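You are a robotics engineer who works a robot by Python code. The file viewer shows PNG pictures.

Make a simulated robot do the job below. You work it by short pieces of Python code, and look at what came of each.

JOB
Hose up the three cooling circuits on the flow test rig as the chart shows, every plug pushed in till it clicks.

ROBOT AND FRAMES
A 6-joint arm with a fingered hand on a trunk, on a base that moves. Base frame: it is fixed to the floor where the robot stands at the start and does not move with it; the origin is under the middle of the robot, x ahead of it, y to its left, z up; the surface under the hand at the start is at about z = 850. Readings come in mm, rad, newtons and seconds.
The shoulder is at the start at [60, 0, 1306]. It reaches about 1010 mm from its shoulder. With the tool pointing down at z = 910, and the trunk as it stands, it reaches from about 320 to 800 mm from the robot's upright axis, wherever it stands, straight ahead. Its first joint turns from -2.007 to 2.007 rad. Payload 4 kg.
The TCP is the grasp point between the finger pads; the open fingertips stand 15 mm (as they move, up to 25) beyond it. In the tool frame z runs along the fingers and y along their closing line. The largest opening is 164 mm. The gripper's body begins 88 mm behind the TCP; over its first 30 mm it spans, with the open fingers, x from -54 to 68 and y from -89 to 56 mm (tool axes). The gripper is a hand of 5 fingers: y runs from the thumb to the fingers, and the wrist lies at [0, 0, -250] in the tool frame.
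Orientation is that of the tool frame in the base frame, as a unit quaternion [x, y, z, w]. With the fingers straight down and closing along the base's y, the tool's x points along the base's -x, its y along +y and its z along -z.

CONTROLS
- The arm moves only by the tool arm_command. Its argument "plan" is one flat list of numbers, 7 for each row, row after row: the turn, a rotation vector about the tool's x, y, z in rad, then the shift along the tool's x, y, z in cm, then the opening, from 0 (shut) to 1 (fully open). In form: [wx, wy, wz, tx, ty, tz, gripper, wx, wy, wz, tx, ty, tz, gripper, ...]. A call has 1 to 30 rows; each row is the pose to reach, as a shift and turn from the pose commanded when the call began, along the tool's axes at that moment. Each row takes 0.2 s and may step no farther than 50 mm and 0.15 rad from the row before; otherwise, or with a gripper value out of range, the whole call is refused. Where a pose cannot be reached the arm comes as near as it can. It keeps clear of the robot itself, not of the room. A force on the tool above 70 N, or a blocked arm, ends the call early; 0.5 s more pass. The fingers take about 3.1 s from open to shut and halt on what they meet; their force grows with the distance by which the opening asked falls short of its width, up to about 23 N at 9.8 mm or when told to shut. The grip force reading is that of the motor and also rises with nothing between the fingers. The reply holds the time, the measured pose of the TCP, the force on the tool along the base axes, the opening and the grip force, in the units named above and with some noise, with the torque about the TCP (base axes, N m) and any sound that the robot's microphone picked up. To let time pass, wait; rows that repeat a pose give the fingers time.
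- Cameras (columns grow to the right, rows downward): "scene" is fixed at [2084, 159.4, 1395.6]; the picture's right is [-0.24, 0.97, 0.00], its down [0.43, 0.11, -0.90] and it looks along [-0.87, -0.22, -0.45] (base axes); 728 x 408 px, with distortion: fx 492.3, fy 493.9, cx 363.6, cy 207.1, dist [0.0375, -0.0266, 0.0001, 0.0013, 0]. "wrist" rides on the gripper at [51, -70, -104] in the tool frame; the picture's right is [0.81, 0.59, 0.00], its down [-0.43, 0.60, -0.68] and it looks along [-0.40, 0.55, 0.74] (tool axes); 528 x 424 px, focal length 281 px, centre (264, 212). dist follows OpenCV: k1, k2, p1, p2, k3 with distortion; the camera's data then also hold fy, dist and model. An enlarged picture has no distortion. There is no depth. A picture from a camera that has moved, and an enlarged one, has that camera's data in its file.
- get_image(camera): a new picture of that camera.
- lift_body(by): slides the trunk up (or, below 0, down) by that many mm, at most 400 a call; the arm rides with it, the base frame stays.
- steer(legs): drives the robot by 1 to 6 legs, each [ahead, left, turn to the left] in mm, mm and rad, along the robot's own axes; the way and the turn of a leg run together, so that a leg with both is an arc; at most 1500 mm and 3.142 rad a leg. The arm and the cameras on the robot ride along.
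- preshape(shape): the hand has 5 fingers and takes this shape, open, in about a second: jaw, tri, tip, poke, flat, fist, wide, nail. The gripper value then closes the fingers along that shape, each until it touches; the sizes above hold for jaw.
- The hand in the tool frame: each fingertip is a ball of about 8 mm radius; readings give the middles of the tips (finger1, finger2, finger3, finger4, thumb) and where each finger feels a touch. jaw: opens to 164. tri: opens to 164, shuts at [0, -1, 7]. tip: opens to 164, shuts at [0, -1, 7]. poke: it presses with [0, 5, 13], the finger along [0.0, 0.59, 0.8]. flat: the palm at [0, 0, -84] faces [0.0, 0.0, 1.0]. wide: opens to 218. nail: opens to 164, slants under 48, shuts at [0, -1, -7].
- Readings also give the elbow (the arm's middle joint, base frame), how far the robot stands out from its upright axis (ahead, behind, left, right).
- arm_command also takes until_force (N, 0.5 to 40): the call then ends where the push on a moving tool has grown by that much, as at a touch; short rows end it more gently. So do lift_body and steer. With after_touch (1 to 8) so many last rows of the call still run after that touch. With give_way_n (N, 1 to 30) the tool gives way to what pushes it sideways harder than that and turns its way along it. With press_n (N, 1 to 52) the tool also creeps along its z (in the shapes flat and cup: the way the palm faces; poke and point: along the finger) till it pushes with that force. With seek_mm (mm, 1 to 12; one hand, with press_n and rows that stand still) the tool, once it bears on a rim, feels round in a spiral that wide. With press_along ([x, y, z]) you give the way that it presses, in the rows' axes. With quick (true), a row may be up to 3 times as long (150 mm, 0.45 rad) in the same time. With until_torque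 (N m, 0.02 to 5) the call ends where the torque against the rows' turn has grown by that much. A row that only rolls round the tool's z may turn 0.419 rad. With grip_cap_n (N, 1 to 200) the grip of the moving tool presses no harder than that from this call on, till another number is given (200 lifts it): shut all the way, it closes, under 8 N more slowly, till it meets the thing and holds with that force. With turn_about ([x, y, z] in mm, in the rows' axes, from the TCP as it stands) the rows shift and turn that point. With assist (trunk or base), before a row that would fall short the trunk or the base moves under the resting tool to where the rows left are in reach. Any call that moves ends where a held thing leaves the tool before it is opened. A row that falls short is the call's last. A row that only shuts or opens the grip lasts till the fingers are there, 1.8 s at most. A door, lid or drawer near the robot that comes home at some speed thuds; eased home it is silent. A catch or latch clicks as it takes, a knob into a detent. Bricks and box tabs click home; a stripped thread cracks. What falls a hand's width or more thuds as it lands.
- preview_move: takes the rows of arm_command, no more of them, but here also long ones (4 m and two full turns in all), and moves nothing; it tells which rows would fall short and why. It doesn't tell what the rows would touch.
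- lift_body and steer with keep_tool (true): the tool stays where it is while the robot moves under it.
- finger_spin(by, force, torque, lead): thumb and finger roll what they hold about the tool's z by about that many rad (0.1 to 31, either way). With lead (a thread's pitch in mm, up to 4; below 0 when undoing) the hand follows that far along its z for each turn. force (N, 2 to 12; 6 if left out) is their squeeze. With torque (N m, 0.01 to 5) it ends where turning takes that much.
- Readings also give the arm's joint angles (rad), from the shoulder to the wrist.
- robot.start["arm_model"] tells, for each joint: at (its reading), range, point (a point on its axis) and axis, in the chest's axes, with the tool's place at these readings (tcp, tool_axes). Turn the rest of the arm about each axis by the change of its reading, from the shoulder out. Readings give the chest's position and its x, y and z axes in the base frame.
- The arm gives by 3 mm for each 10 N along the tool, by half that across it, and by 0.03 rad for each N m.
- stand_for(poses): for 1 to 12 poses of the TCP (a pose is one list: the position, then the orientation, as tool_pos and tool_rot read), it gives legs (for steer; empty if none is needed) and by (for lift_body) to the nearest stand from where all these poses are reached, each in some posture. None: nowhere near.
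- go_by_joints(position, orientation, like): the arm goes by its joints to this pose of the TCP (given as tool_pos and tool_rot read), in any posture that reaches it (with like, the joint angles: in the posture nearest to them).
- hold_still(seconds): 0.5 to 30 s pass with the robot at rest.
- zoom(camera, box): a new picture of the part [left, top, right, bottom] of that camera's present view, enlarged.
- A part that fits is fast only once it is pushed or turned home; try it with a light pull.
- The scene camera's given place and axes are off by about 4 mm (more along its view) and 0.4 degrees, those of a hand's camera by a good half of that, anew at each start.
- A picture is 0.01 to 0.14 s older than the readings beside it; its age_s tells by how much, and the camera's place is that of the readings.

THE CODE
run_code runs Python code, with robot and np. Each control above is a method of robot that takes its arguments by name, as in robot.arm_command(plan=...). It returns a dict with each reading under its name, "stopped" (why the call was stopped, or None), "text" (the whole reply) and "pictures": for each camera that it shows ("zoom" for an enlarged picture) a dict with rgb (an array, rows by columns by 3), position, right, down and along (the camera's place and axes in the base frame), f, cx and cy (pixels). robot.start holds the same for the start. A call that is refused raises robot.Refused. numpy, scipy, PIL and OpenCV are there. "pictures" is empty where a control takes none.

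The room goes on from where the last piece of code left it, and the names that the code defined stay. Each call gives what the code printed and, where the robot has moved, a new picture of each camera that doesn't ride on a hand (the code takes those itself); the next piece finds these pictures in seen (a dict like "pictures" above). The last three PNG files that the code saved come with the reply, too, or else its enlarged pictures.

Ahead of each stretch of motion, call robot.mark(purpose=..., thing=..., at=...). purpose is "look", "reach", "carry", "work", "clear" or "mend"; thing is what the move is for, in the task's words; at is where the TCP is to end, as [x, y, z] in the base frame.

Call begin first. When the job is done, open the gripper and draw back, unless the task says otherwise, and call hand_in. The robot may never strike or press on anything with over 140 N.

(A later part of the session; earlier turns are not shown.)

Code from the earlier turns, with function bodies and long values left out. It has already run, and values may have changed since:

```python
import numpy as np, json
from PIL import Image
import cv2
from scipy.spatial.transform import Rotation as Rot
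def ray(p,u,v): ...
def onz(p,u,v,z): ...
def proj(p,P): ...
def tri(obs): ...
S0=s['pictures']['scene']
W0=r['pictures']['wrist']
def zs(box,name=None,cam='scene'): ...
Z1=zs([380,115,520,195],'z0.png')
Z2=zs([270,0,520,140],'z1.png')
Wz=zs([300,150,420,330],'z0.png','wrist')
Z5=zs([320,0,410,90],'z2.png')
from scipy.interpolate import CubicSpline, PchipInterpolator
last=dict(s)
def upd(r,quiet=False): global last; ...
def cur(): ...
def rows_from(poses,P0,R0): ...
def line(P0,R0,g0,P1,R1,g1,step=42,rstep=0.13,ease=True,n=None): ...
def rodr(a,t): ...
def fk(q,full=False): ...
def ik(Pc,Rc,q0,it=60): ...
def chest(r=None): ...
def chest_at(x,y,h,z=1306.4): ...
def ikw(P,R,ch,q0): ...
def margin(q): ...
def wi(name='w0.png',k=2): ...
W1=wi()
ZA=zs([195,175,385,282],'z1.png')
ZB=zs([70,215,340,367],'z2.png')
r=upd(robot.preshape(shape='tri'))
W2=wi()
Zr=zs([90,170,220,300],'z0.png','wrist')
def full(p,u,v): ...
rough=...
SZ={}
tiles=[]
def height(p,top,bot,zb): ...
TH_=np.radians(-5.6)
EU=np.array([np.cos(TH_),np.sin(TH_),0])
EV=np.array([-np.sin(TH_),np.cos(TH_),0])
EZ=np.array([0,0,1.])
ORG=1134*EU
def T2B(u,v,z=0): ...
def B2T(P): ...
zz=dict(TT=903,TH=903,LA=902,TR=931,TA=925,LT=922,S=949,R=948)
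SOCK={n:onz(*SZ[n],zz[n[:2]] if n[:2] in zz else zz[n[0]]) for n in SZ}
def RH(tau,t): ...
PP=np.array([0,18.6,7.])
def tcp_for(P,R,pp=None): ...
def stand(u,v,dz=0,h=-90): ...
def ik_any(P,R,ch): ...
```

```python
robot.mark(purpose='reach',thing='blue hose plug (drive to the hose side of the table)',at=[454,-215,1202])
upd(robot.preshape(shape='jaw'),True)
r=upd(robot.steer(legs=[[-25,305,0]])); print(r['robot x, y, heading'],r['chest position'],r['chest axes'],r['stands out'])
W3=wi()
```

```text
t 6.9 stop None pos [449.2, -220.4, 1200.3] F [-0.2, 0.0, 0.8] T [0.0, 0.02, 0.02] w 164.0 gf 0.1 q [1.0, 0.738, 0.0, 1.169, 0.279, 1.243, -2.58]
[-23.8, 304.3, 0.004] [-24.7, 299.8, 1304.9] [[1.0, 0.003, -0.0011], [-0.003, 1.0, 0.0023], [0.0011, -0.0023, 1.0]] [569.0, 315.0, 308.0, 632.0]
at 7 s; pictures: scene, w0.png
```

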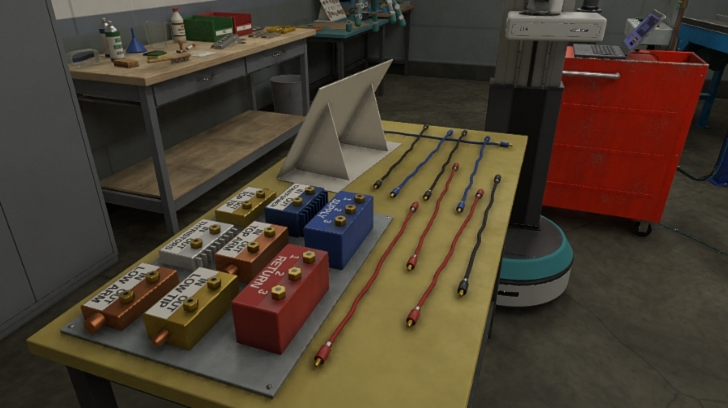

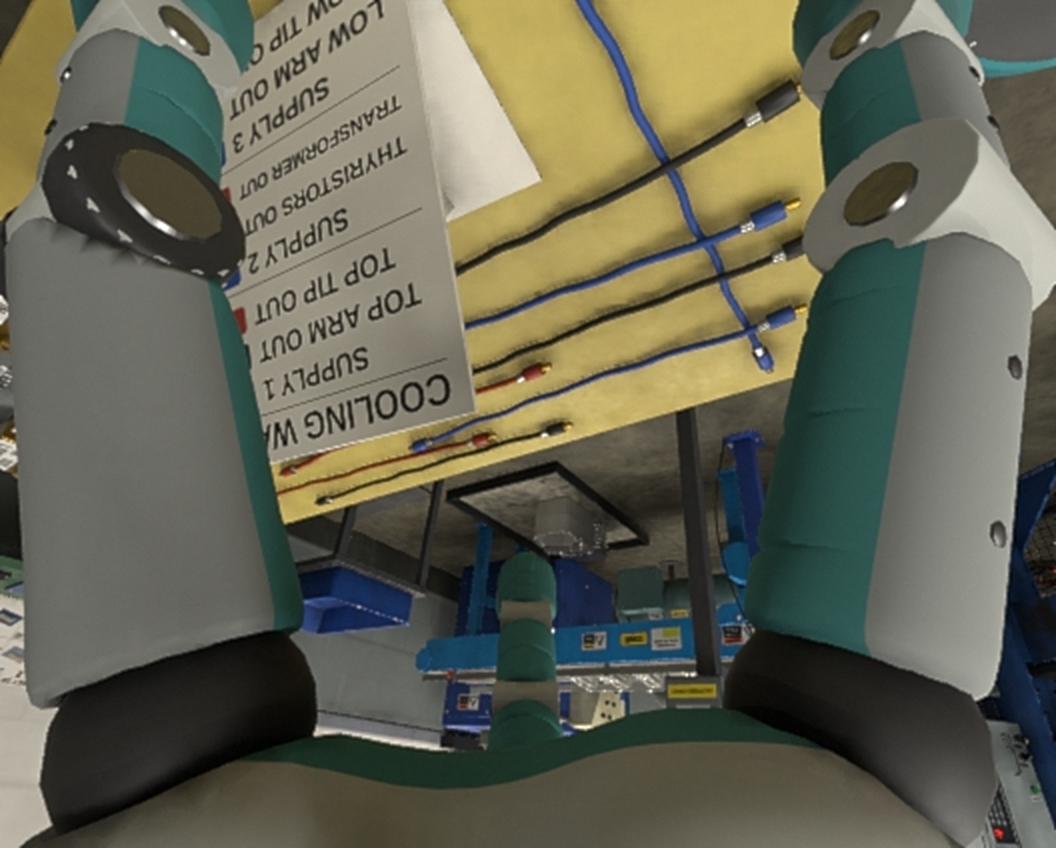

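```python
for uv in [(447,496),(557,463),(650,543),(740,433),(440,482),(349,507)]: print(uv,onz(W3,uv[0]/2,uv[1]/2,0))
print('table edge shadow on floor',[onz(W3,u/2,v/2,0) for u,v in [(285,524),(500,462),(686,409),(790,380)]])
def azline(p,u,v):
    o,d=ray(p,u,v); return o[:2],d[:2]/np.linalg.norm(d[:2])
ls=[azline(W3,686/2,412/2),azline(W3,708/2,670/2),azline(W2,749/2,590/2),azline(W0,639/2,665/2)]
print(ls)
A=np.zeros((2,2));b=np.zeros(2)
for o,d in ls: M=np.eye(2)-np.outer(d,d);A+=M;b+=M@o
print('post',np.linalg.solve(A,b))
Zq=zs([200,180,400,340],'z0.png','wrist')
Zb=zs([440,130,640,330],'z1.png')
```

```text
(447, 496) [2584.84 1422.09    0.  ]
(557, 463) [1859.07 1464.08    0.  ]
(650, 543) [2007.52 2542.86    0.  ]
(740, 433) [1072.28 1680.98    0.  ]
(440, 482) [2489.78 1288.39    0.  ]
(349, 507) [3197.7 1207.5    0. ]
table edge shadow on floor [array([3803.34, 1132.07,    0.  ]), array([2079.65, 1307.17,    0.  ]), array([1167.13, 1403.96,    0.  ]), array([ 787.01, 1448.01,    0.  ])]
[(array([ 371.2, -298.9]), array([0.42, 0.91])), (array([ 371.2, -298.9]), array([0.43, 0.9 ])), (array([ 395.1, -602.1]), array([0.36, 0.93])), (array([ 360.6, -349.8]), array([0.42, 0.91]))]
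post [1124.77 1306.98]
at 7 s; pictures: z0.png, z1.png
```

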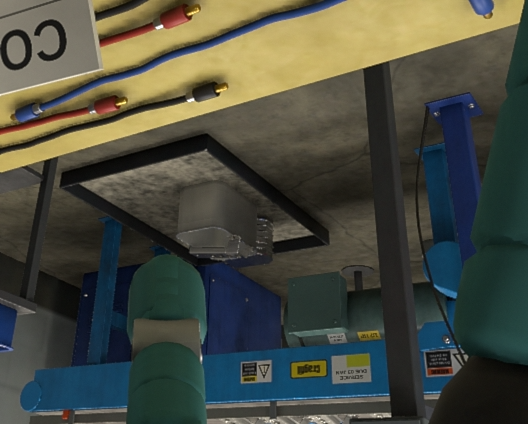

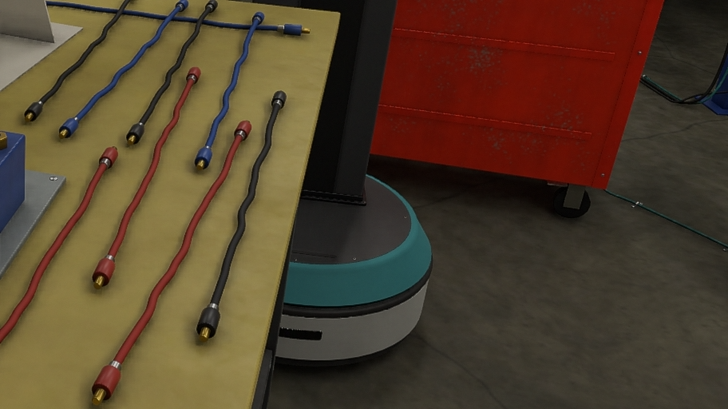

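```python
def best_stand(poses,us=range(-500,601,50),vs=(600,640),dzs=(-100,0,100),top=6):
    res=[]
    for u0 in us:
        for v0 in vs:
            for dz in dzs:
                ch=stand(u0,v0,dz); ms=[]
                for P,R in poses:
                    m=ik_any(P,R,ch)[1]; ms.append(round(float(m),2))
                    if m<-0.3: break
                res.append((min(ms),u0,v0,dz,ms))
    res.sort(key=lambda x:-x[0]); return res[:top]
def pk(u,v,tau,th=52): R=RH(tau,th); return tcp_for(T2B(u,v,864),R),R
def ins(n,w,h=40,ph=38): R=RH(w,-ph); return tcp_for(SOCK[n]+h*EZ,R),R
for x in best_stand([pk(-240,45,0),ins('TAi',75),pk(-230,45,180),ins('S1',45)],us=range(-400,101,50)): print(x)
Zp=zs([335,150,456,218],'z0.png')
Zp2=zs([290,310,411,378],'z1.png')
```

```text
(0.32, -250, 600, 100, [0.35, 0.71, 0.32, 0.56])
(0.3, -250, 600, 0, [0.33, 0.68, 0.3, 0.55])
(0.3, -200, 600, 100, [0.3, 0.8, 0.37, 0.48])
(0.28, -200, 600, 0, [0.28, 0.77, 0.36, 0.62])
(0.27, -250, 640, 100, [0.3, 0.54, 0.27, 0.59])
(0.26, -300, 600, 100, [0.4, 0.41, 0.26, 0.53])
at 7 s; pictures: z0.png, z1.png
```

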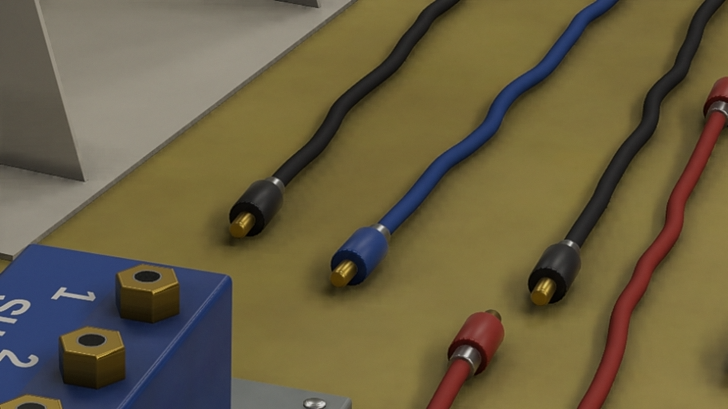

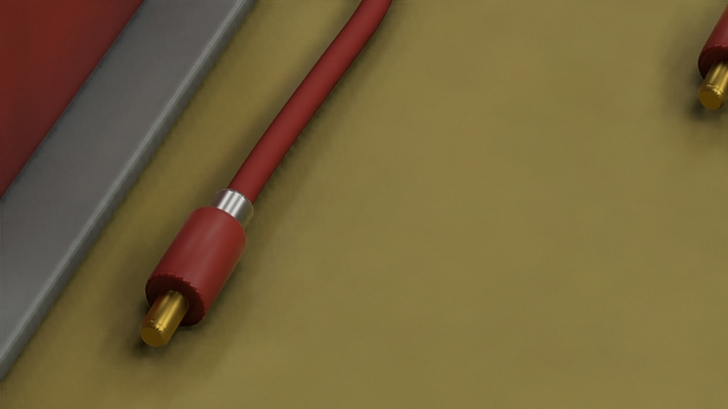

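```python
pts=[onz(Zp2,*p,863) for p in [(155,333),(175,300),(220,229),(234,206)]]
print(pts,[np.linalg.norm(pts[i+1]-pts[i]) for i in range(3)])
def projN(p,Ps):
    q=np.array(Ps,float)-p['position']; z=q@p['along']; x=q@p['right']/z; y=q@p['down']/z
    if p.get('dist') is not None:
        k=p['dist']; r2=x*x+y*y; f=1+k[0]*r2+k[1]*r2*r2
        x,y=x*f+2*k[2]*x*y+k[3]*(r2+2*x*x), y*f+k[2]*(r2+2*y*y)+2*k[3]*x*y
    return np.c_[p['cx']+p['f']*x,p['cy']+p.get('fy',p['f'])*y]
def circ(C,a,r,n=40):
    a=a/np.linalg.norm(a); e1=np.cross(a,[0.3,0.5,0.8]); e1/=np.linalg.norm(e1); e2=np.cross(a,e1)
    t=np.linspace(0,2*np.pi,n,endpoint=False); return C+r*(np.outer(np.cos(t),e1)+np.outer(np.sin(t),e2))
PL=dict(R=8,L=26,rs=3.9,ls=14,rf=5,lf=8)
def plug_parts(Sh,a,PL=PL):  # Sh: centre of the sleeve's rear shoulder, a: toward the spigot
    return [(Sh-a*PL['lf'],Sh,PL['rf']),(Sh,Sh+a*PL['L'],PL['R']),(Sh+a*PL['L'],Sh+a*(PL['L']+PL['ls']),PL['rs'])]
def draw_plug(im,p,Sh,a,k=1,col=(0,255,0),PL=PL):
    for A,B,r in plug_parts(Sh,a,PL):
        c1,c2=projN(p,circ(A,a,r)),projN(p,circ(B,a,r))
        h=cv2.convexHull((((np.r_[c1,c2]+.5)*k-.5)*16).astype(np.int32)); cv2.polylines(im,[h],True,col,1,cv2.LINE_AA,4)
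    return im
a=pts[0]-pts[3]; a/=np.linalg.norm(a)
im=cv2.resize(Zp2['rgb'],None,fx=3,fy=3,interpolation=cv2.INTER_CUBIC)
draw_plug(im,Zp2,pts[1]-a*26,a,3)
Image.fromarray(im[480:1100,330:900]).save('z0.png')
```

```text
[array([1569.54,  -43.14,  863.  ]), array([1557.69,  -42.  ,  863.  ]), array([1530.92,  -38.96,  863.  ]), array([1521.93,  -38.08,  863.  ])] [np.float64(11.908447214310579), np.float64(26.942722248091393), np.float64(9.033319007417637)]
at 7 s; pictures: z0.png
```

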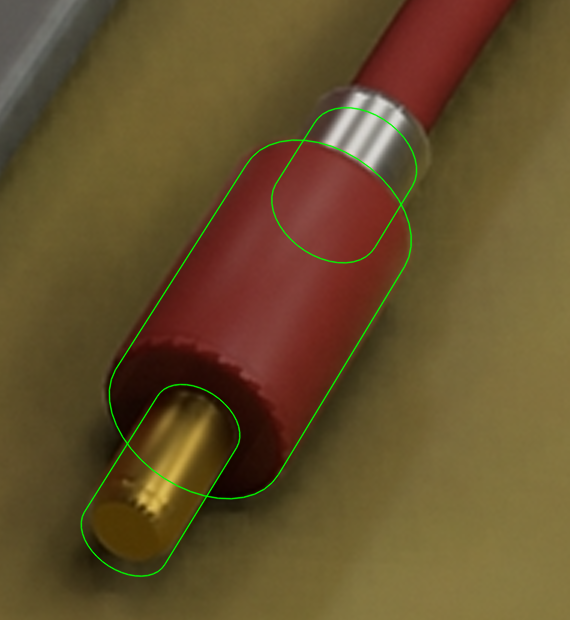

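```python
PL.update(R=8,L=26,rs=3.6,ls=13,rf=5.5,lf=10)
def base_pose(r=None):
    c,A=chest(r); return c[:2].copy(),np.arctan2(A[1,0],A[0,0])
c,h=base_pose(); hT=TH_-np.pi/2; dturn=hT-h; rad=390
c1=c+rad*np.array([np.cos(h),np.sin(h)])-rad*np.array([np.cos(hT),np.sin(hT)])
tg=T2B(-240,650)[:2]; d=tg-c1
legs=[[0,float(-rad*dturn),float(dturn)],[float(d@[np.cos(hT),np.sin(hT)]),float(d@[-np.sin(hT),np.cos(hT)]),0]]
print(legs,B2T(np.r_[c1,0]))
robot.mark(purpose='reach',thing='blue hose plug (drive to the hose side of the table)',at=[395,130,1200])
r=upd(robot.steer(legs=legs)); print(r['robot x, y, heading'],r['chest position'],r['chest axes'],r['stands out']); print(B2T(r['chest position']),np.degrees(base_pose()[1]-TH_))
W4=wi()
```

```text
[[0, 651.8985548035847, -1.6715347559066276], [75.18044735787905, 559.814702225675, 0]] [-799.81  725.18    0.  ]
t 14.4 stop None pos [392.7, 164.3, 1201.4] F [-0.2, 0.4, -0.1] T [0.03, 0.0, -0.03] w 164.0 gf 0.1 q [1.0, 0.738, 0.0, 1.169, 0.279, 1.243, -2.58]
[970.6, 571.8, -1.702] [967.8, 568.7, 1306.7] [[-0.1245, -0.9922, -0.001], [0.9922, -0.1245, 0.0019], [-0.002, -0.0008, 1.0]] [569.0, 322.0, 308.0, 631.0]
[-226.31  660.43 1306.7 ] -91.55202220916482
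at 14 s; pictures: scene, w0.png
```

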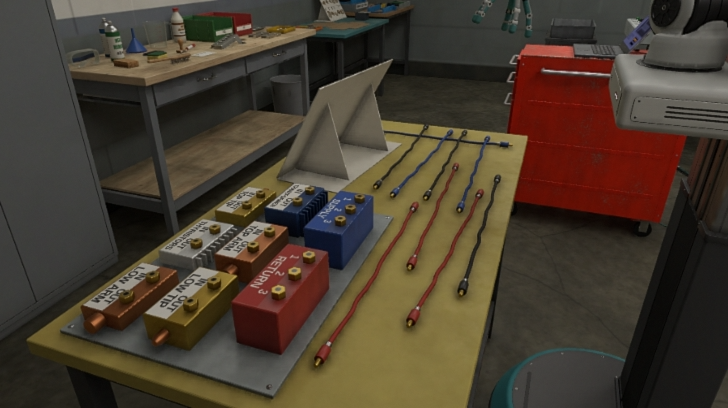

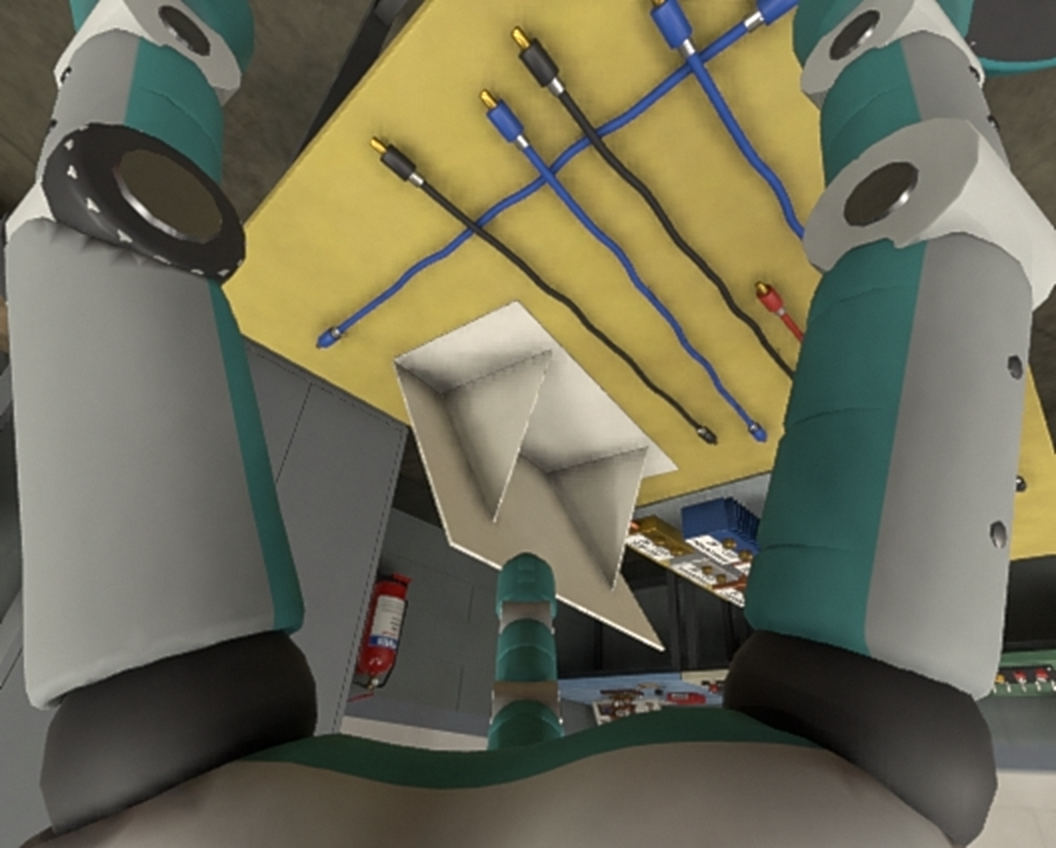

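```python
def crop(p,u,v,h=12,k=8):
    M=np.array([[k,0,-(u-h)*k],[0,k,-(v-h)*k]],float)
    return cv2.warpAffine(p['rgb'],M,(2*h*k,2*h*k),flags=cv2.INTER_CUBIC)
def subpix(p,u,v,w=3):
    g=cv2.cvtColor(p['rgb'],cv2.COLOR_RGB2GRAY).astype(np.float32)
    c=cv2.cornerSubPix(g,np.array([[[u,v]]],np.float32),(w,w),(-1,-1),(3,40,0.01)); return c[0,0]
def spigot(p,u,v,h=8):
    im=p['rgb'].astype(float); u0,v0=int(u)-h,int(v)-h; sub=im[v0:v0+2*h+1,u0:u0+2*h+1]
    return sub
F={'A':[(W0,248,230),(W1,365,179),(W3,270.5,90),(W4,258,150.5),(Z1,117,147)],
   'B':[(W0,180,129.5),(W1,342,116),(W4,197,179.5)],
   'D':[(W1,376.5,285),(W3,236.5,207),(W4,225.5,271.5),(Z5,489,269)],
   'E':[(W1,187.5,301),(W4,332,325.5),(Z2,143,258)]}
tiles=[]
for n in F:
    for i,(p,u,v) in enumerate(F[n]):
        t=crop(p,u,v); cv2.circle(t,(96,96),2,(255,0,0),-1); cv2.putText(t,n+str(i),(2,14),0,0.5,(255,0,0)); tiles.append(t)
    print(n,tri(F[n]))
Image.fromarray(np.vstack([np.hstack(tiles[i*5:i*5+5]) for i in range(3)])).save('z0.png')
Z4a=zs([300,190,400,310],'z1.png','wrist'); Z4b=zs([170,0,350,140],'z2.png','wrist')
```

```text
A (array([570.55, -99.15, 856.46]), [3.633929569352875, 3.4729095469977103, 2.400556494807888, 4.031590890468033, 8.586614914940734])
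B (array([ 531.41, -283.17,  850.03]), [0.8597514089471546, 0.2089349768412387, 0.8013346353754666])
D (array([ 563.72, -137.9 , 1117.03]), [5.28388640318172, 2.9629252045605763, 5.045803742347125, 10.845638874139766])
E (array([ 970.88, -231.06, 1116.74]), [4.312520328692359, 4.370403267581623, 7.041562368564232])
at 14 s; pictures: z0.png, z1.png, z2.png
```

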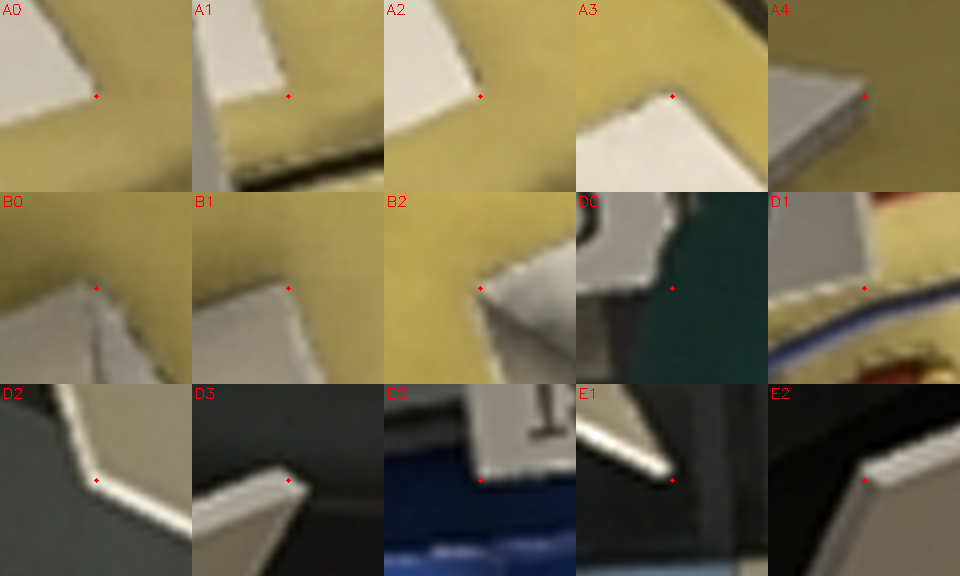

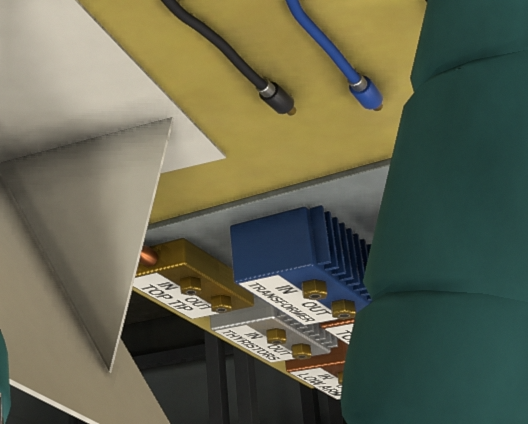

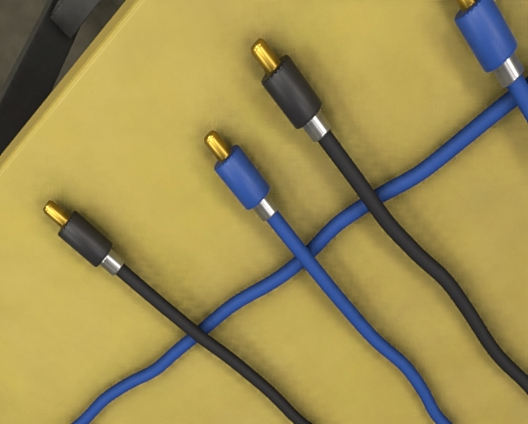

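```python
from scipy.optimize import least_squares
CAL=np.zeros(12)
def is_scene(p): return np.linalg.norm(np.array(p['position'])-S0['position'])<1
def cal(p,c=None):
    c=CAL if c is None else c
    if p.get('cal'): return p
    k=c[:6] if is_scene(p) else c[6:12]
    M=np.c_[p['right'],p['down'],p['along']]
    U,_,Vt=np.linalg.svd(M); M=U@Vt
    M2=M@Rot.from_rotvec(k[:3]).as_matrix()
    q=dict(p); q.update(right=M2[:,0],down=M2[:,1],along=M2[:,2],position=np.array(p['position'])+M@k[3:],cal=True); return q
OBS={'A':[(W0,248,230),(W1,365,179),(W3,270.5,90),(W4,258,149.7),(Z1,117,145)],
   'B':[(W0,179.5,129),(W1,341.7,115.3),(W4,197,179.5)],
   'D':[(W3,237.3,205.7),(W4,224.8,272),(Z5,487,267.5)],
   'E':[(W1,187.3,301),(W4,332,325),(Z2,143,256.5)],
   'k1b':[(Wz,276,131),(Z1,241,60),(Z4b,85,238),(W3,388.2,50.8)],
   'b1b':[(Wz,269,230),(Z1,365,88),(Z4b,242,178),(W3,384.2,106.8)],
   'k2b':[(Z1,438,91),(Z4b,291,91)],
   'b3':[(Wz,269,367),(Z1,641,150)],
   'b1a':[(Zp,360,252),(Z4a,366,94)],'k1a':[(Zp,256,205),(Z4a,277,100)],
   'TTi':[SZ['TTi'],(Zr,227,166),(Z4a,191,289)],'TTo':[SZ['TTo'],(Z4a,221,306)],
   'TRi':[SZ['TRi'],(Zr,337,255),(Z4a,314,294)],'TRo':[SZ['TRo'],(Zr,297,267),(Z4a,343,313)],
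   'THi':[SZ['THi'],(Z4a,276,340)],'THo':[SZ['THo'],(Z4a,301,355)],
   'S3':[SZ['S3'],(Zr,344,343)],'R1':[SZ['R1'],(Zr,270,360)],'R2':[SZ['R2'],(Zr,244,366)],'TAi':[SZ['TAi'],(Zr,228,279)]}
def BA(OBS,show=True):
    names=list(OBS); X0=np.array([tri(OBS[n])[0] for n in names])
    sig=np.r_[[0.007]*3,4,4,6,[0.0045]*3,2.3,2.3,3.3]
    def res(x):
        c=x[:12]; out=[c/sig]; cache={}
        for i,n in enumerate(names):
            X=x[12+3*i:15+3*i]
            for p,u,v in OBS[n]:
                if id(p) not in cache: cache[id(p)]=cal(p,c)
                q=cache[id(p)]; dist=np.linalg.norm(X-q['position'])
                sg=np.hypot(0.8,(0.3 if is_scene(p) else 0.7)*q['f']/dist)
                out.append((proj(q,X)-[u,v])/sg)
        return np.concatenate(out)
    r=least_squares(res,np.r_[CAL,X0.ravel()],loss='soft_l1',x_scale=np.r_[sig,np.ones(X0.size)])
    X={n:r.x[12+3*i:15+3*i] for i,n in enumerate(names)}
    if show:
        print('cal deg/mm',np.degrees(r.x[:3]),r.x[3:6],np.degrees(r.x[6:9]),r.x[9:12],'cost',r.cost)
        for n in names: print(n,X[n],B2T(X[n]),np.round([np.linalg.norm(np.cross(X[n]-ray(cal(p,r.x),u,v)[0],ray(cal(p,r.x),u,v)[1])) for p,u,v in OBS[n]],1))
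    return r.x[:12],X
CAL,XB=BA(OBS)
```

```text
cal deg/mm [-0.49 -0.1  -0.36] [ 1.07 -0.84  6.71] [-0.15 -0.04  0.17] [ 0.95  0.24 -1.5 ] cost 10.77709841461633
A [573.11 -97.43 852.6 ] [-554.11  -41.04  852.6 ] [1.2 1.3 0.7 1.8 0.1]
B [ 531.18 -283.5   851.29] [-577.69 -230.32  851.29] [0.4 0.8 0.6]
D [ 564.19 -139.76 1114.19] [-558.86  -84.04 1114.19] [0.9 0.5 0.2]
E [ 975.74 -231.4  1114.44] [-140.34 -135.08 1114.44] [0.2 0.1 0. ]
k1b [399.18 -43.09 859.27] [-732.52   -3.93  859.27] [0.1 0.3 0.4 0.4]
b1b [440.7   44.85 859.97] [-699.78   87.64  859.97] [1.  0.5 0.4 1.7]
k2b [431.84  92.61 859.54] [-713.26  134.31  859.54] [0.1 0.1]
b3 [516.83 223.66 860.26] [-641.47  273.03  860.26] [1.1 0.4]
b1a [956.08 -44.56 859.54] [-178.13   48.95  859.54] [0.2 0.7]
k1a [919.87 -98.07 859.36] [-208.95   -7.84  859.36] [0.2 0.9]
TTi [1118.39 -336.46  898.63] [  11.88 -225.72  898.63] [0.1 0.7 1.5]
TTo [1176.77 -343.2   897.75] [  70.65 -226.73  897.75] [0.2 1.4]
TRi [1130.63 -207.94  928.35] [ 11.52 -96.62 928.35] [0.  0.1 0.1]
TRo [1190.04 -214.19  928.22] [ 71.26 -97.04 928.22] [0.  0.  0.2]
THi [1296.27 -355.53  898.01] [ 190.78 -227.34  898.01] [0.  0.2]
THo [1355.89 -361.78  898.11] [ 250.73 -227.74  898.11] [0.1 0.6]
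S3 [1283.61  -89.45  947.66] [152.22  36.23 947.66] [0.1 1. ]
R1 [1418.68 -103.53  947.25] [288.01  35.41 947.25] [0.1 0.6]
R2 [1470.54 -108.92  947.34] [340.15  35.09 947.34] [0.1 1.1]
TAi [1308.22 -227.23  917.58] [190.15 -98.49 917.58] [0.  0.3]
at 14 s; pictures: none, as the robot has not moved
```

```python
zz=dict(TT=898,TH=898,LA=898,TR=928,TA=918,LT=918,S=947.6,R=947.6)
SOCK={n:onz(cal(SZ[n][0]),SZ[n][1],SZ[n][2],zz[n[:2]] if n[:2] in zz else zz[n[0]]) for n in SZ}
for n in SOCK: print(n,B2T(SOCK[n])[:2],end='; ')
ZT=851.3
def hulls(p,Sh,a): 
    return [cv2.convexHull(np.r_[projN(p,circ(A,a,r,24)),projN(p,circ(B,a,r,24))].astype(np.float32))[:,0].astype(float) for A,B,r in plug_parts(Sh,a)]
def sdist(H,X):
    A=H;B=np.roll(H,-1,0);E=B-A;L=np.linalg.norm(E,axis=1)+1e-9
    N=np.c_[E[:,1],-E[:,0]]/L[:,None]
    if np.mean(np.sum((A-H.mean(0))*N,1))<0:N=-N
    ok=L>1e-3
    return np.max(np.einsum('ijk,jk->ij',X[:,None,:]-A[None,ok],N[ok]),1)
from scipy.ndimage import map_coordinates
def edge_pts(p,Sh,a,dmm,mask=None,parts=(0,1,2)):
    Hs=hulls(p,Sh,a); sc=p['f']/((Sh-p['position'])@p['along'])
    if '_b' not in p:
        im=p['rgb'].astype(np.float32); im=cv2.GaussianBlur(im,(0,0),1.0); p['_b']=np.sqrt(im)
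    im=p['_b']; out=[]
    for k in parts:
        H=Hs[k]; B=np.roll(H,-1,0); L=np.linalg.norm(B-H,axis=1); S=np.r_[0,np.cumsum(L)]
        ss=np.arange(0,S[-1],max(1.5,0.7*sc)); i=np.searchsorted(S,ss,'right')-1
        X=H[i]+(B-H)[i]*((ss-S[i])/L[i])[:,None]; E=(B-H)[i]/L[i][:,None]; N=np.c_[E[:,1],-E[:,0]]
        ok=np.ones(len(X),bool)
        for j in range(3):
            if j!=k: ok&=sdist(Hs[j],X)>0.8*sc
        if k==0:
            ok&=sdist(cv2.convexHull(np.r_[projN(p,circ(Sh-a*8,a,5,16)),projN(p,circ(Sh-a*30,a,5,16))].astype(np.float32))[:,0].astype(float),X)>0.3*sc
        ok&=(X[:,0]>3)&(X[:,1]>3)&(X[:,0]<im.shape[1]-4)&(X[:,1]<im.shape[0]-4)
        X,N=X[ok],N[ok]
        if mask is not None and len(X): ok=~mask[X[:,1].astype(int),X[:,0].astype(int)]; X,N=X[ok],N[ok]
        if not len(X): continue
        t=np.arange(-dmm*sc-1,dmm*sc+1.01,0.5); Q=X[:,None]+t[None,:,None]*N[:,None]
        V=np.stack([map_coordinates(im[...,c],[Q[...,1],Q[...,0]],order=1,mode='nearest') for c in range(3)],-1)
        G=np.linalg.norm(V[:,2:]-V[:,:-2],axis=2); tt=t[1:-1]; Gw=G*np.exp(-0.5*(tt/(dmm*sc*1.1))**2)
        j=Gw.argmax(1); g=G[np.arange(len(X)),j]
        for x,n_,jj,gg in zip(X,N,j,g):
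            if gg>0.25 and 0<jj<len(tt)-1: out.append((*(x+n_*tt[jj]),k,min(gg,1.0)))
    return np.array(out).reshape(-1,4),sc
def fit_plug(views,fun,x0,sig,ds=(2.5,1.5,1.0,0.7),masks=None,parts=(0,1,2)):
    x=np.array(x0,float); x0=x.copy(); masks=masks or [None]*len(views)
    for d in ds:
        E=[edge_pts(p,*fun(x,i),d,m,parts) for i,(p,m) in enumerate(zip(views,masks))]
        def res(x):
            o=[(x-x0)/sig*0.3]
            for i,(p,(e,sc)) in enumerate(zip(views,E)):
                Hs=hulls(p,*fun(x,i))
                for k in range(3):
                    m=e[:,2]==k
                    if m.any(): o.append(sdist(Hs[k],e[m,:2])/sc*e[m,3])
            return np.concatenate(o)
        r=least_squares(res,x,loss='soft_l1',f_scale=0.2,x_scale=sig,diff_step=None,jac=lambda x:np.stack([(res(x+dd)-res(x-dd))/(2*dd.sum()) for dd in np.diag(np.array(sig)*0.01)],1)); x=r.x
    return x,float(np.median(np.abs(r.fun))),E
def dirv(az,el=0):
    az=np.radians(az)+TH_; el=np.radians(el); return np.array([np.cos(az)*np.cos(el),np.sin(az)*np.cos(el),np.sin(el)])
def show_fit(views,poses,name,E=None,size=400,half=38):
    tl=[]
    for i,(p,(Sh,a)) in enumerate(zip(views,poses)):
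        c=proj(p,Sh+a*14); sc=p['f']/((Sh-p['position'])@p['along']); h=half*sc; k=size/(2*h)
        q=dict(p); q['f']=p['f']*k; q['fy']=p.get('fy',p['f'])*k; q['cx']=(p['cx']-c[0]+h)*k; q['cy']=(p['cy']-c[1]+h)*k
        im=cv2.warpAffine(p['rgb'],np.array([[k,0,(h-c[0])*k],[0,k,(h-c[1])*k]]),(size,size),flags=cv2.INTER_CUBIC)
        im=(255*(im/255.)**0.8).astype(np.uint8)
        tl.append(draw_plug(im,q,Sh,a))
    Image.fromarray(np.hstack(tl)).save(name)
def zat(P,cam='scene',ref=None,fac=6):
    if cam=='scene': c=proj(cal(S0),P); w,h=728/fac,408/fac; W,H=728,408
    else: c=proj(cal(ref),P); w,h=528/fac,424/fac; W,H=528,424
    l=np.clip(c[0]-w/2,0,W-w); t=np.clip(c[1]-h/2,0,H-h)
    return cal(zs([l,t,l+w,t+h],None,cam))
def fit_flat(views,u,v,az,name='z0.png',free=False,z=None,el=0,masks=None,ds=(2.5,1.5,1.0,0.7)):
    fun=lambda x,i:(T2B(x[0],x[1],x[3]),dirv(x[2],x[4]))
    x,e,E=fit_plug(views,fun,[u,v,az,ZT+8 if z is None else z,el],np.array([4,4,10,3 if free else 0.02,6 if free else 0.05]),masks=masks,ds=ds)
    print('plug shoulder u,v,az,z,el',x,'res',round(e,2),[len(k[0]) for k in E])
    if name: show_fit(views,[fun(x,0)]*len(views),name)
    return x
v1=zat(XB['b1a'])
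xp=fit_flat([v1,cal(Z4a)],-191,49,0,free=True)
```

```text
TTi [  10.63 -226.47]; TTo [  70.85 -226.67]; TRi [ 10.83 -96.96]; TRo [ 70.81 -97.31]; S1 [47.43 36.83]; S2 [99.88 36.61]; S3 [152.02  36.26]; TAi [190.82 -98.12]; TAo [250.66 -98.52]; THi [ 190.8  -227.31]; THo [ 250.65 -227.77]; LAi [ 370.59 -228.44]; LAo [ 430.57 -228.8 ]; LTi [370.8  -99.19]; LTo [430.9  -99.52]; R1 [288.54  35.61]; R2 [340.53  35.2 ]; R3 [392.65  34.98]; plug shoulder u,v,az,z,el [-191.79   49.17   -3.17  857.37    0.74] res 0.07 [88, 63]
at 14 s; pictures: z0.png
```

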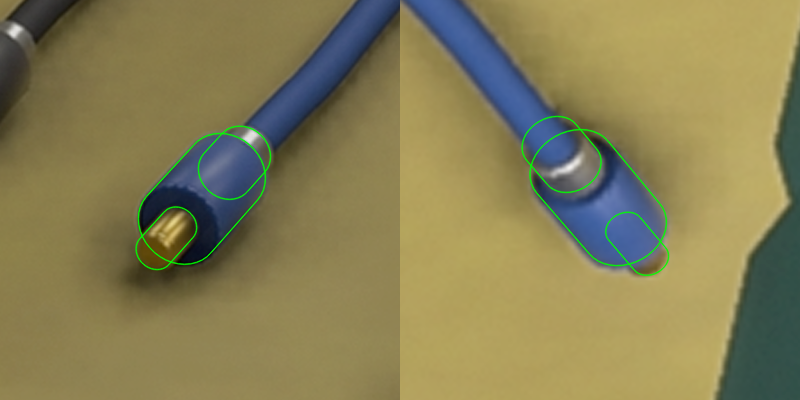

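```python
def g_of(r): return (r-8)/82
def fkw(q,ch=None):
    c,A=ch or chest(); P,R=fk(q); return c+A@P,Rot.from_matrix(A@R)
GCMD=1.0
def jplan(wps,step=44,rstep=0.135,ease=0.55,nmin=1,verbose=True,q7hint=None):
    """wps: (P,R,g); smooth joint-space curve through them"""
    P0,R0=cur(); ch=chest(); q0,_=ikw(P0,R0,ch,last['joint angles']); qs=[q0]; gs=[GCMD]
    for P,R,g in wps:
        cand=[]
        for seed in (qs[-1],[qs[-1][0],0.9,0,1.5,0,0.8,0],[qs[-1][0],0.9,0,1.5,0,0.8,1.6],[qs[-1][0],0.9,0,1.5,0,0.8,-1.6],[qs[-1][0],0.9,0,1.5,1.8,0.6,-1],[qs[-1][0],0.9,0,1.5,-1.8,0.6,1],[qs[-1][0],0.9,0,1.5,0,-0.4,0]):
            q,e=ikw(P,R,ch,seed)
            for j in (4,6): q[j]=(q[j]+np.pi)%(2*np.pi)-np.pi
            if e<1e-3: cand.append((margin(q).min()<0.03,np.linalg.norm(q-qs[-1]),q))
        if not cand: raise RuntimeError('no IK '+str(B2T(P)))
        cand.sort(key=lambda c:c[:2]); qs.append(cand[0][2]); gs.append(g)
    qs=np.array(qs); Ps=[P0]+[w[0] for w in wps]; Rs=[R0]+[w[1] for w in wps]
    seg=[max(np.linalg.norm(Ps[i+1]-Ps[i])/step,np.abs(qs[i+1]-qs[i]).max()/rstep,0.7) for i in range(len(wps))]
    t=np.r_[0,np.cumsum(seg)]; sp=PchipInterpolator(t,qs) if len(t)>2 else (lambda x:qs[0]+np.outer(np.atleast_1d(x)/t[1],qs[1]-qs[0]))
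    td=np.linspace(0,t[-1],240); qd=sp(td); pd=[fkw(q,ch) for q in qd]
    ds=[max(np.linalg.norm(pd[i+1][0]-pd[i][0])/step,(pd[i][1].inv()*pd[i+1][1]).magnitude()/rstep,1e-4) for i in range(len(td)-1)]
    S=np.r_[0,np.cumsum(ds)]; ramp=min(2.0,S[-1]/2)
    n=max(nmin,int(np.ceil(S[-1]+ramp)))
    tau=np.linspace(0,n,n*20+1); vel=np.clip(np.minimum(tau,n-tau)/max(ramp,1e-3),0.02,1); cs=np.r_[0,np.cumsum((vel[1:]+vel[:-1])/2)]; cs=cs/cs[-1]*S[-1]
    tt=np.interp(cs[20::20],S,td); qq=sp(tt); gg=np.interp(tt,t,gs)
    out=[(*fkw(q,ch),g) for q,g in zip(qq,gg)]; out[-1]=wps[-1]
    mg=np.array([margin(q) for q in qq]).min(0)
    if verbose: print('rows',n,'joint margins',mg,'q end',qs[-1])
    return out
def run(poses,quiet=False,base=None,**kw):
    global GCMD
    P0,R0=base or cur(); r=None
    for i in range(0,len(poses),30):
        ch=poses[i:i+30]
        r=upd(robot.arm_command(plan=rows_from(ch,P0,R0),**kw),quiet); GCMD=ch[-1][2]; P0,R0=ch[-1][0],ch[-1][1]
        if r['stopped']: break
    return r
def mark(p,thing,P): robot.mark(purpose=p,thing=thing,at=[float(x) for x in P])
def tips(r=None):
    r=r or last; return np.array(r['tool_pos'])+Rot.from_quat(r['tool_rot']).apply(np.array(r['fingertips']))
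TH=52
Sh=T2B(xp[0],xp[1],ZT+8); Rp=RH(xp[2],TH)
Ph=tcp_for(Sh,Rp,np.array([0,15,85.]))
path=jplan([(Ph+np.array([0,0,90])-30*EU+25*EV,Rp,g_of(55)),(Ph,Rp,g_of(50))])
for P,R,g in path[::2]: print(B2T(P),B2T(P+R.apply([0,0,-250])),round(g,2))
print(robot.preview_move(plan=rows_from(path[:30],*cur()))['text'])
```

```text
rows 30 joint margins [0.96 1.05 0.98 1.92 0.17 0.46] q end [0.36 1.18 0.   1.42 0.95 1.16 0.56]
[-756.11  201.17 1199.06] [-791.12  257.07 1440.2 ] 1.0
[-734.24  196.36 1183.31] [-781.04  249.87 1422.99] 0.98
[-708.54  190.77 1166.67] [-768.44  241.55 1404.01] 0.96
[-682.1   185.   1151.41] [-754.71  233.04 1385.76] 0.94
[-654.93  178.91 1137.46] [-739.86  224.23 1368.18] 0.92
[-626.96  172.36 1124.7 ] [-723.82  214.99 1351.2 ] 0.9
[-598.04  165.17 1113.01] [-706.51  205.15 1334.67] 0.88
[-567.89  157.12 1102.19] [-687.71  194.46 1318.41] 0.85
[-536.01  147.92 1092.02] [-667.04  182.61 1302.08] 0.82
[-501.51  137.21 1082.08] [-643.79  169.16 1285.14] 0.79
[-462.63  124.42 1071.67] [-616.58  153.36 1266.5 ] 0.75
[-415.33  108.69 1059.15] [-582.13  133.87 1243.65] 0.71
[-347.2    88.85 1038.98] [-530.21  107.77 1208.24] 0.64
[-271.57   74.35 1003.96] [-469.36   84.49 1156.53] 0.56
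[-252.55   54.36  933.66] [-449.42   65.18 1087.37] 0.52
would fall short: row 26, 27, 28, 29, 30 (row 26: joint 6 at its end (1 is at the shoulder); short by 19.0 mm and 2.74 rad; another posture of the arm reaches the last pose; with assist the robot looks for a place from which the rows are in reach)
fingertips at the last pose, as now bent (base frame): [[895.0, -122.0, 941.0], [839.0, -80.0, 861.0], [855.0, 25.0, 861.0], [921.0, 48.0, 941.0], [946.0, -43.0, 989.0]]
at 14 s; pictures: scene
```

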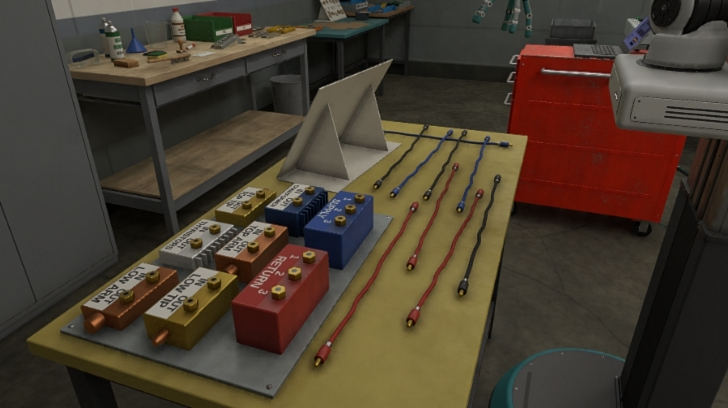

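```python
def rows_from(poses,P0,R0):
    rows=[];prev=np.zeros(3)
    for P,R,g in poses:
        rv=(R0.inv()*R).as_rotvec(); n=np.linalg.norm(rv)
        if n>1e-6:
            alt=rv*(1-2*np.pi/n)
            if np.linalg.norm(alt-prev)<np.linalg.norm(rv-prev): rv=alt
        prev=rv
        rows+=list(rv)+list(R0.inv().apply(np.array(P)-P0)/10)+[float(np.clip(g,0,1))]
    return [float(x) for x in rows]
pl=np.array(rows_from(path,*cur())).reshape(-1,7); print(pl[22:])
print(robot.preview_move(plan=list(pl.ravel()))['text'])
```

```text
[[ 0.09  0.85  2.74 -1.82 32.43 20.41  0.71]
 [ 0.16  0.94  2.84 -2.19 35.34 21.83  0.68]
 [ 0.24  1.03  2.92 -2.48 39.   23.71  0.64]
 [ 0.31  1.11  2.95 -2.48 42.78 25.79  0.6 ]
 [ 0.35  1.18  2.94 -2.22 46.02 28.42  0.56]
 [ 0.35  1.18  2.95 -2.47 46.63 32.69  0.53]
 [ 0.35  1.17  2.95 -2.46 46.97 35.91  0.52]
 [ 0.35  1.17  2.95 -2.4  47.13 36.98  0.51]]
every row is in reach
fingertips at the last pose, as now bent (base frame): [[895.0, -122.0, 941.0], [839.0, -80.0, 861.0], [855.0, 25.0, 861.0], [921.0, 48.0, 941.0], [946.0, -43.0, 989.0]]
at 14 s; pictures: scene
```

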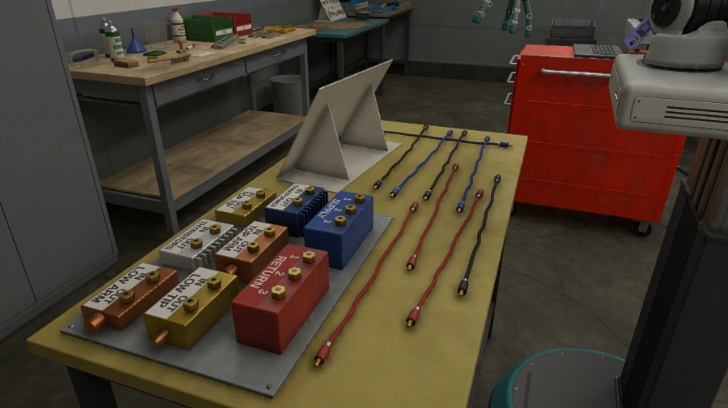

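```python
mark('reach','blue hose, first plug',Ph)
r=run(path); print('target',Ph,'rot err',np.degrees((Rp.inv()*cur()[1]).as_rotvec())); print(r['fingertips'],B2T(r['chest position']))
Wh=cal(wi())
Zh=zat(Sh+13*EU,'wrist',Wh,fac=4); Image.fromarray(Zh['rgb']).save('z1.png')
Zs=zat(Sh-40*EU+50*EZ,fac=4); Image.fromarray(Zs['rgb']).save('z2.png')
```

```text
t 21.4 stop None pos [886.3, -36.8, 922.1] F [0.7, 0.5, 0.2] T [0.0, 0.0, 0.01] w 82.4 gf 0.1 q [0.363, 1.182, 0.0, 1.421, 0.944, 1.164, 0.557]
target [885.44 -34.21 923.45] rot err [-0.22 -0.1   0.02]
[[46.9, -14.7, 7.0], [28.8, 39.9, 7.0], [-28.9, 39.2, 6.5], [-47.0, -14.4, 6.7], [0.3, -48.5, 7.7]] [-222.91  658.55 1306.5 ]
at 21 s; pictures: scene, w0.png, z1.png, z2.png
```

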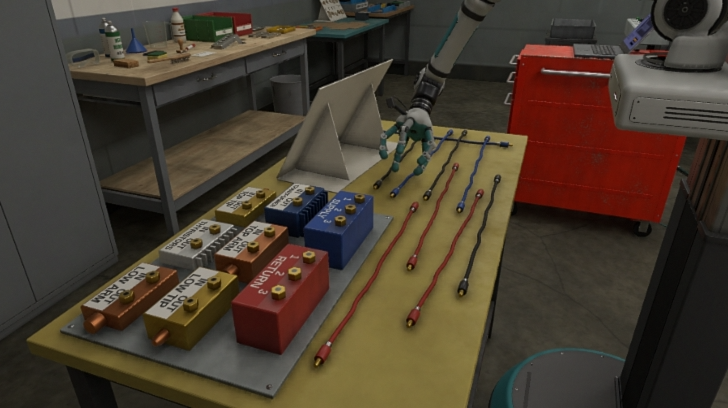

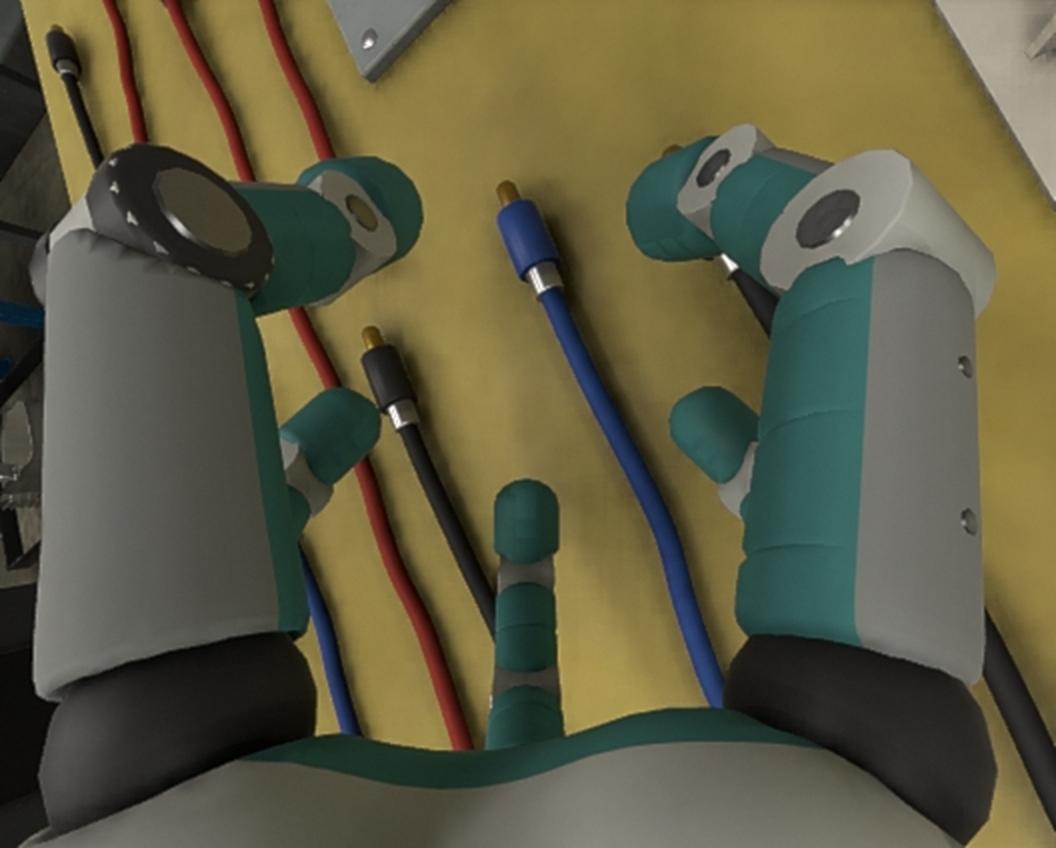

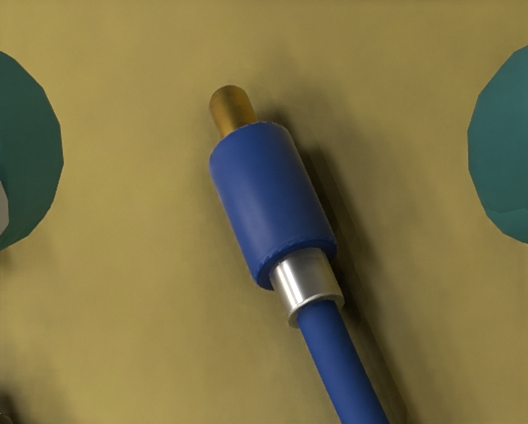

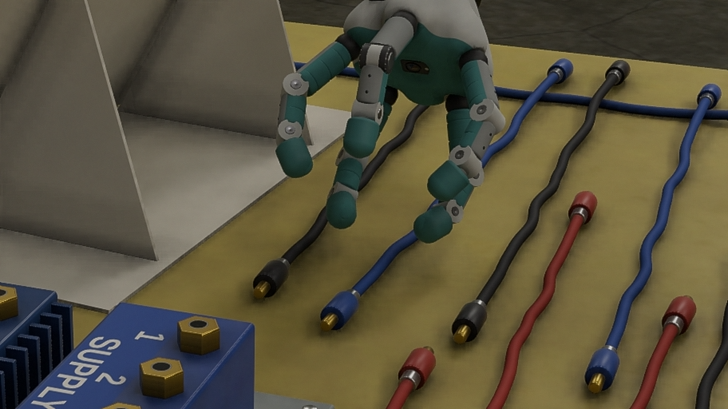

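```python
xp=fit_flat([v1,Zh],xp[0],xp[1],xp[2],free=True,name='z0.png')
print(fit_flat([Zh],xp[0],xp[1],xp[2],name=None,z=858.5))
def toolcam(p,r=None):
    r=r or last; R=Rot.from_quat(r['tool_rot']); P=np.array(r['tool_pos'])
    q=dict(p); q.update(position=R.inv().apply(p['position']-P),right=R.inv().apply(p['right']),down=R.inv().apply(p['down']),along=R.inv().apply(p['along']),cal=True); return q
Wt=toolcam(Wh); print(Wt['position'],Wt['along'])
def rz(az,off,u,v):
    e=np.array([np.cos(np.radians(az)),np.sin(np.radians(az)),0]); n=np.array([-e[1],e[0],0]); o,d=ray(Wt,u/2,v/2)
    sg=np.sign(o@n); t=(sg*off-o@n)/(d@n); X=o+t*d; return X@e,X[2]
for off in (8,10):
    print(off,'f1 PIP',rz(-18,off,828,218),'DIP',rz(-18,off,712,167),'th PIP',rz(270,off,197,215),'DIP',rz(270,off,362,212))
print([proj(Wt,t)*2 for t in last['fingertips']])
print(tri([(Wh,414,109),(Zs,293,85)]),tri([(Wh,356,83.5),(Zs,290,130)]))
P,R=cur(); print(R.inv().apply(tri([(Wh,414,109),(Zs,293,85)])[0]-P),R.inv().apply(tri([(Wh,356,83.5),(Zs,290,130)])[0]-P))
print([proj(Zs,t) for t in tips()])
Zs2=zat(cur()[0]-60*EU+50*EZ,fac=5); Image.fromarray(Zs2['rgb']).save('z2.png')
```

```text
plug shoulder u,v,az,z,el [-191.33   49.17   -3.6   857.35    0.14] res 0.2 [91, 139]
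plug shoulder u,v,az,z,el [-191.96   48.77   -3.98  858.5    -0.01] res 0.29 [139]
[-191.96   48.77   -3.98  858.5    -0.01]
[  52.66  -67.42 -106.16] [-0.4   0.55  0.74]
8 f1 PIP (np.float64(69.81149774942786), np.float64(-47.78730216104105)) DIP (np.float64(63.60924414531616), np.float64(-16.57039593733471)) th PIP (np.float64(68.8385691505871), np.float64(-44.470518727070065)) DIP (np.float64(53.531743917614484), np.float64(-13.037003986412756))
10 f1 PIP (np.float64(69.86689173105901), np.float64(-50.71697840894876)) DIP (np.float64(63.975948753664476), np.float64(-21.066946947382235)) th PIP (np.float64(68.77496408040162), np.float64(-47.23299858407333)) DIP (np.float64(54.15363627318769), np.float64(-17.2071953126012))
[array([658.31, 213.29]), array([691.82, 414.11]), array([519.08, 496.03]), array([346.83, 417.45]), array([376.66, 213.15])]
(array([858.62, -98.43, 970.67]), [0.47686421282203056, 0.476864212821997]) (array([883.78, -95.17, 948.71]), [0.3056159772421029, 0.30561597724209927])
[ 65.04 -27.07 -44.28] [ 58.04 -24.89 -11.53]
[array([300.3 , 164.51]), array([341.9 , 211.66]), array([424.  , 223.79]), array([438.63, 185.71]), array([358.35, 147.5 ])]
at 21 s; pictures: z0.png, z2.png
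```

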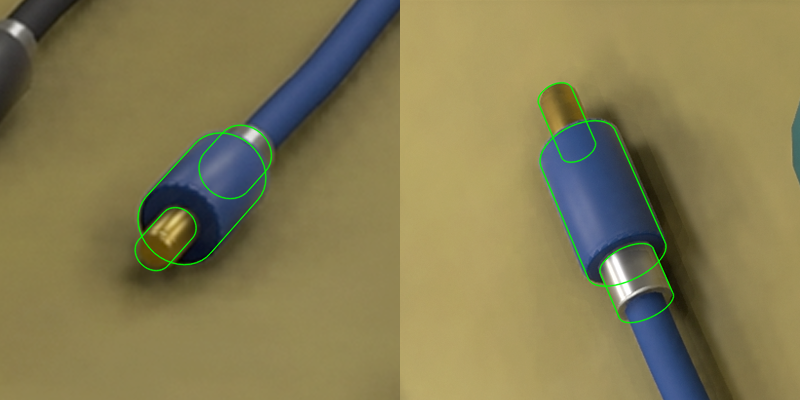

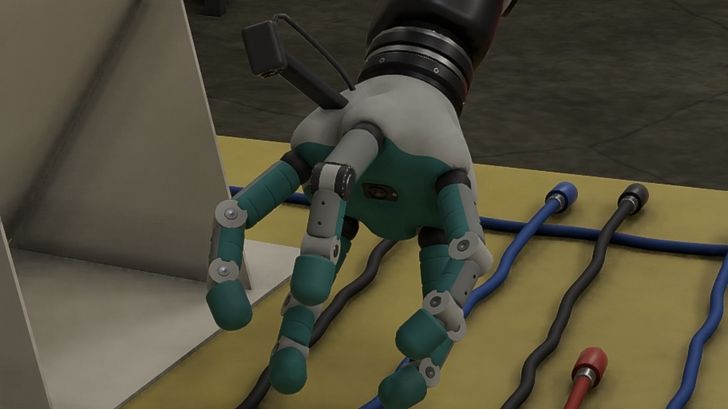

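```python
ZT=850.0
def pinch(r): return np.array([0,0.809*r,7.])
TH=50
a=dirv(-3.7); Sh=T2B(-191.5,49.0,ZT+8); Rp=RH(-3.7,TH)
Pg=tcp_for(Sh-9.5*a,Rp,pinch(28))
P0,R0=cur()
mark('reach','blue hose, first plug',Pg)
path=line(P0,R0,GCMD,Pg+10*EZ,Rp,g_of(28.6),step=18)
print(len(path))
r=run(path); print('target',Pg+10*EZ,'rot err',np.degrees((Rp.inv()*cur()[1]).as_rotvec())); print(r['fingertips']); print([B2T(t) for t in tips()])
Wg=cal(wi())
Zs=zat(cur()[0]-20*EU+20*EZ); Image.fromarray(Zs['rgb']).save('z2.png')
```

```text
5
t 22.9 stop None pos [940.7, -40.3, 890.0] F [0.5, -0.2, -0.3] T [0.02, 0.0, 0.01] w 44.4 gf 1.8 q [0.265, 1.206, 0.0, 1.473, 1.042, 1.056, 0.517]
target [942.49 -43.16 889.85] rot err [ 0.38  0.03 -0.17]
[[25.9, -8.1, 5.2], [16.0, 23.1, 4.9], [-15.9, 22.2, 4.9], [-25.8, -9.0, 5.4], [0.2, -27.9, 6.2]]
[array([-186.33,   25.27,  892.99]), array([-205.8 ,   36.36,  869.12]), array([-203.22,   68.16,  869.73]), array([-182.35,   76.82,  893.42]), array([-171.34,   50.11,  907.54])]
at 23 s; pictures: scene, w0.png, z2.png
```

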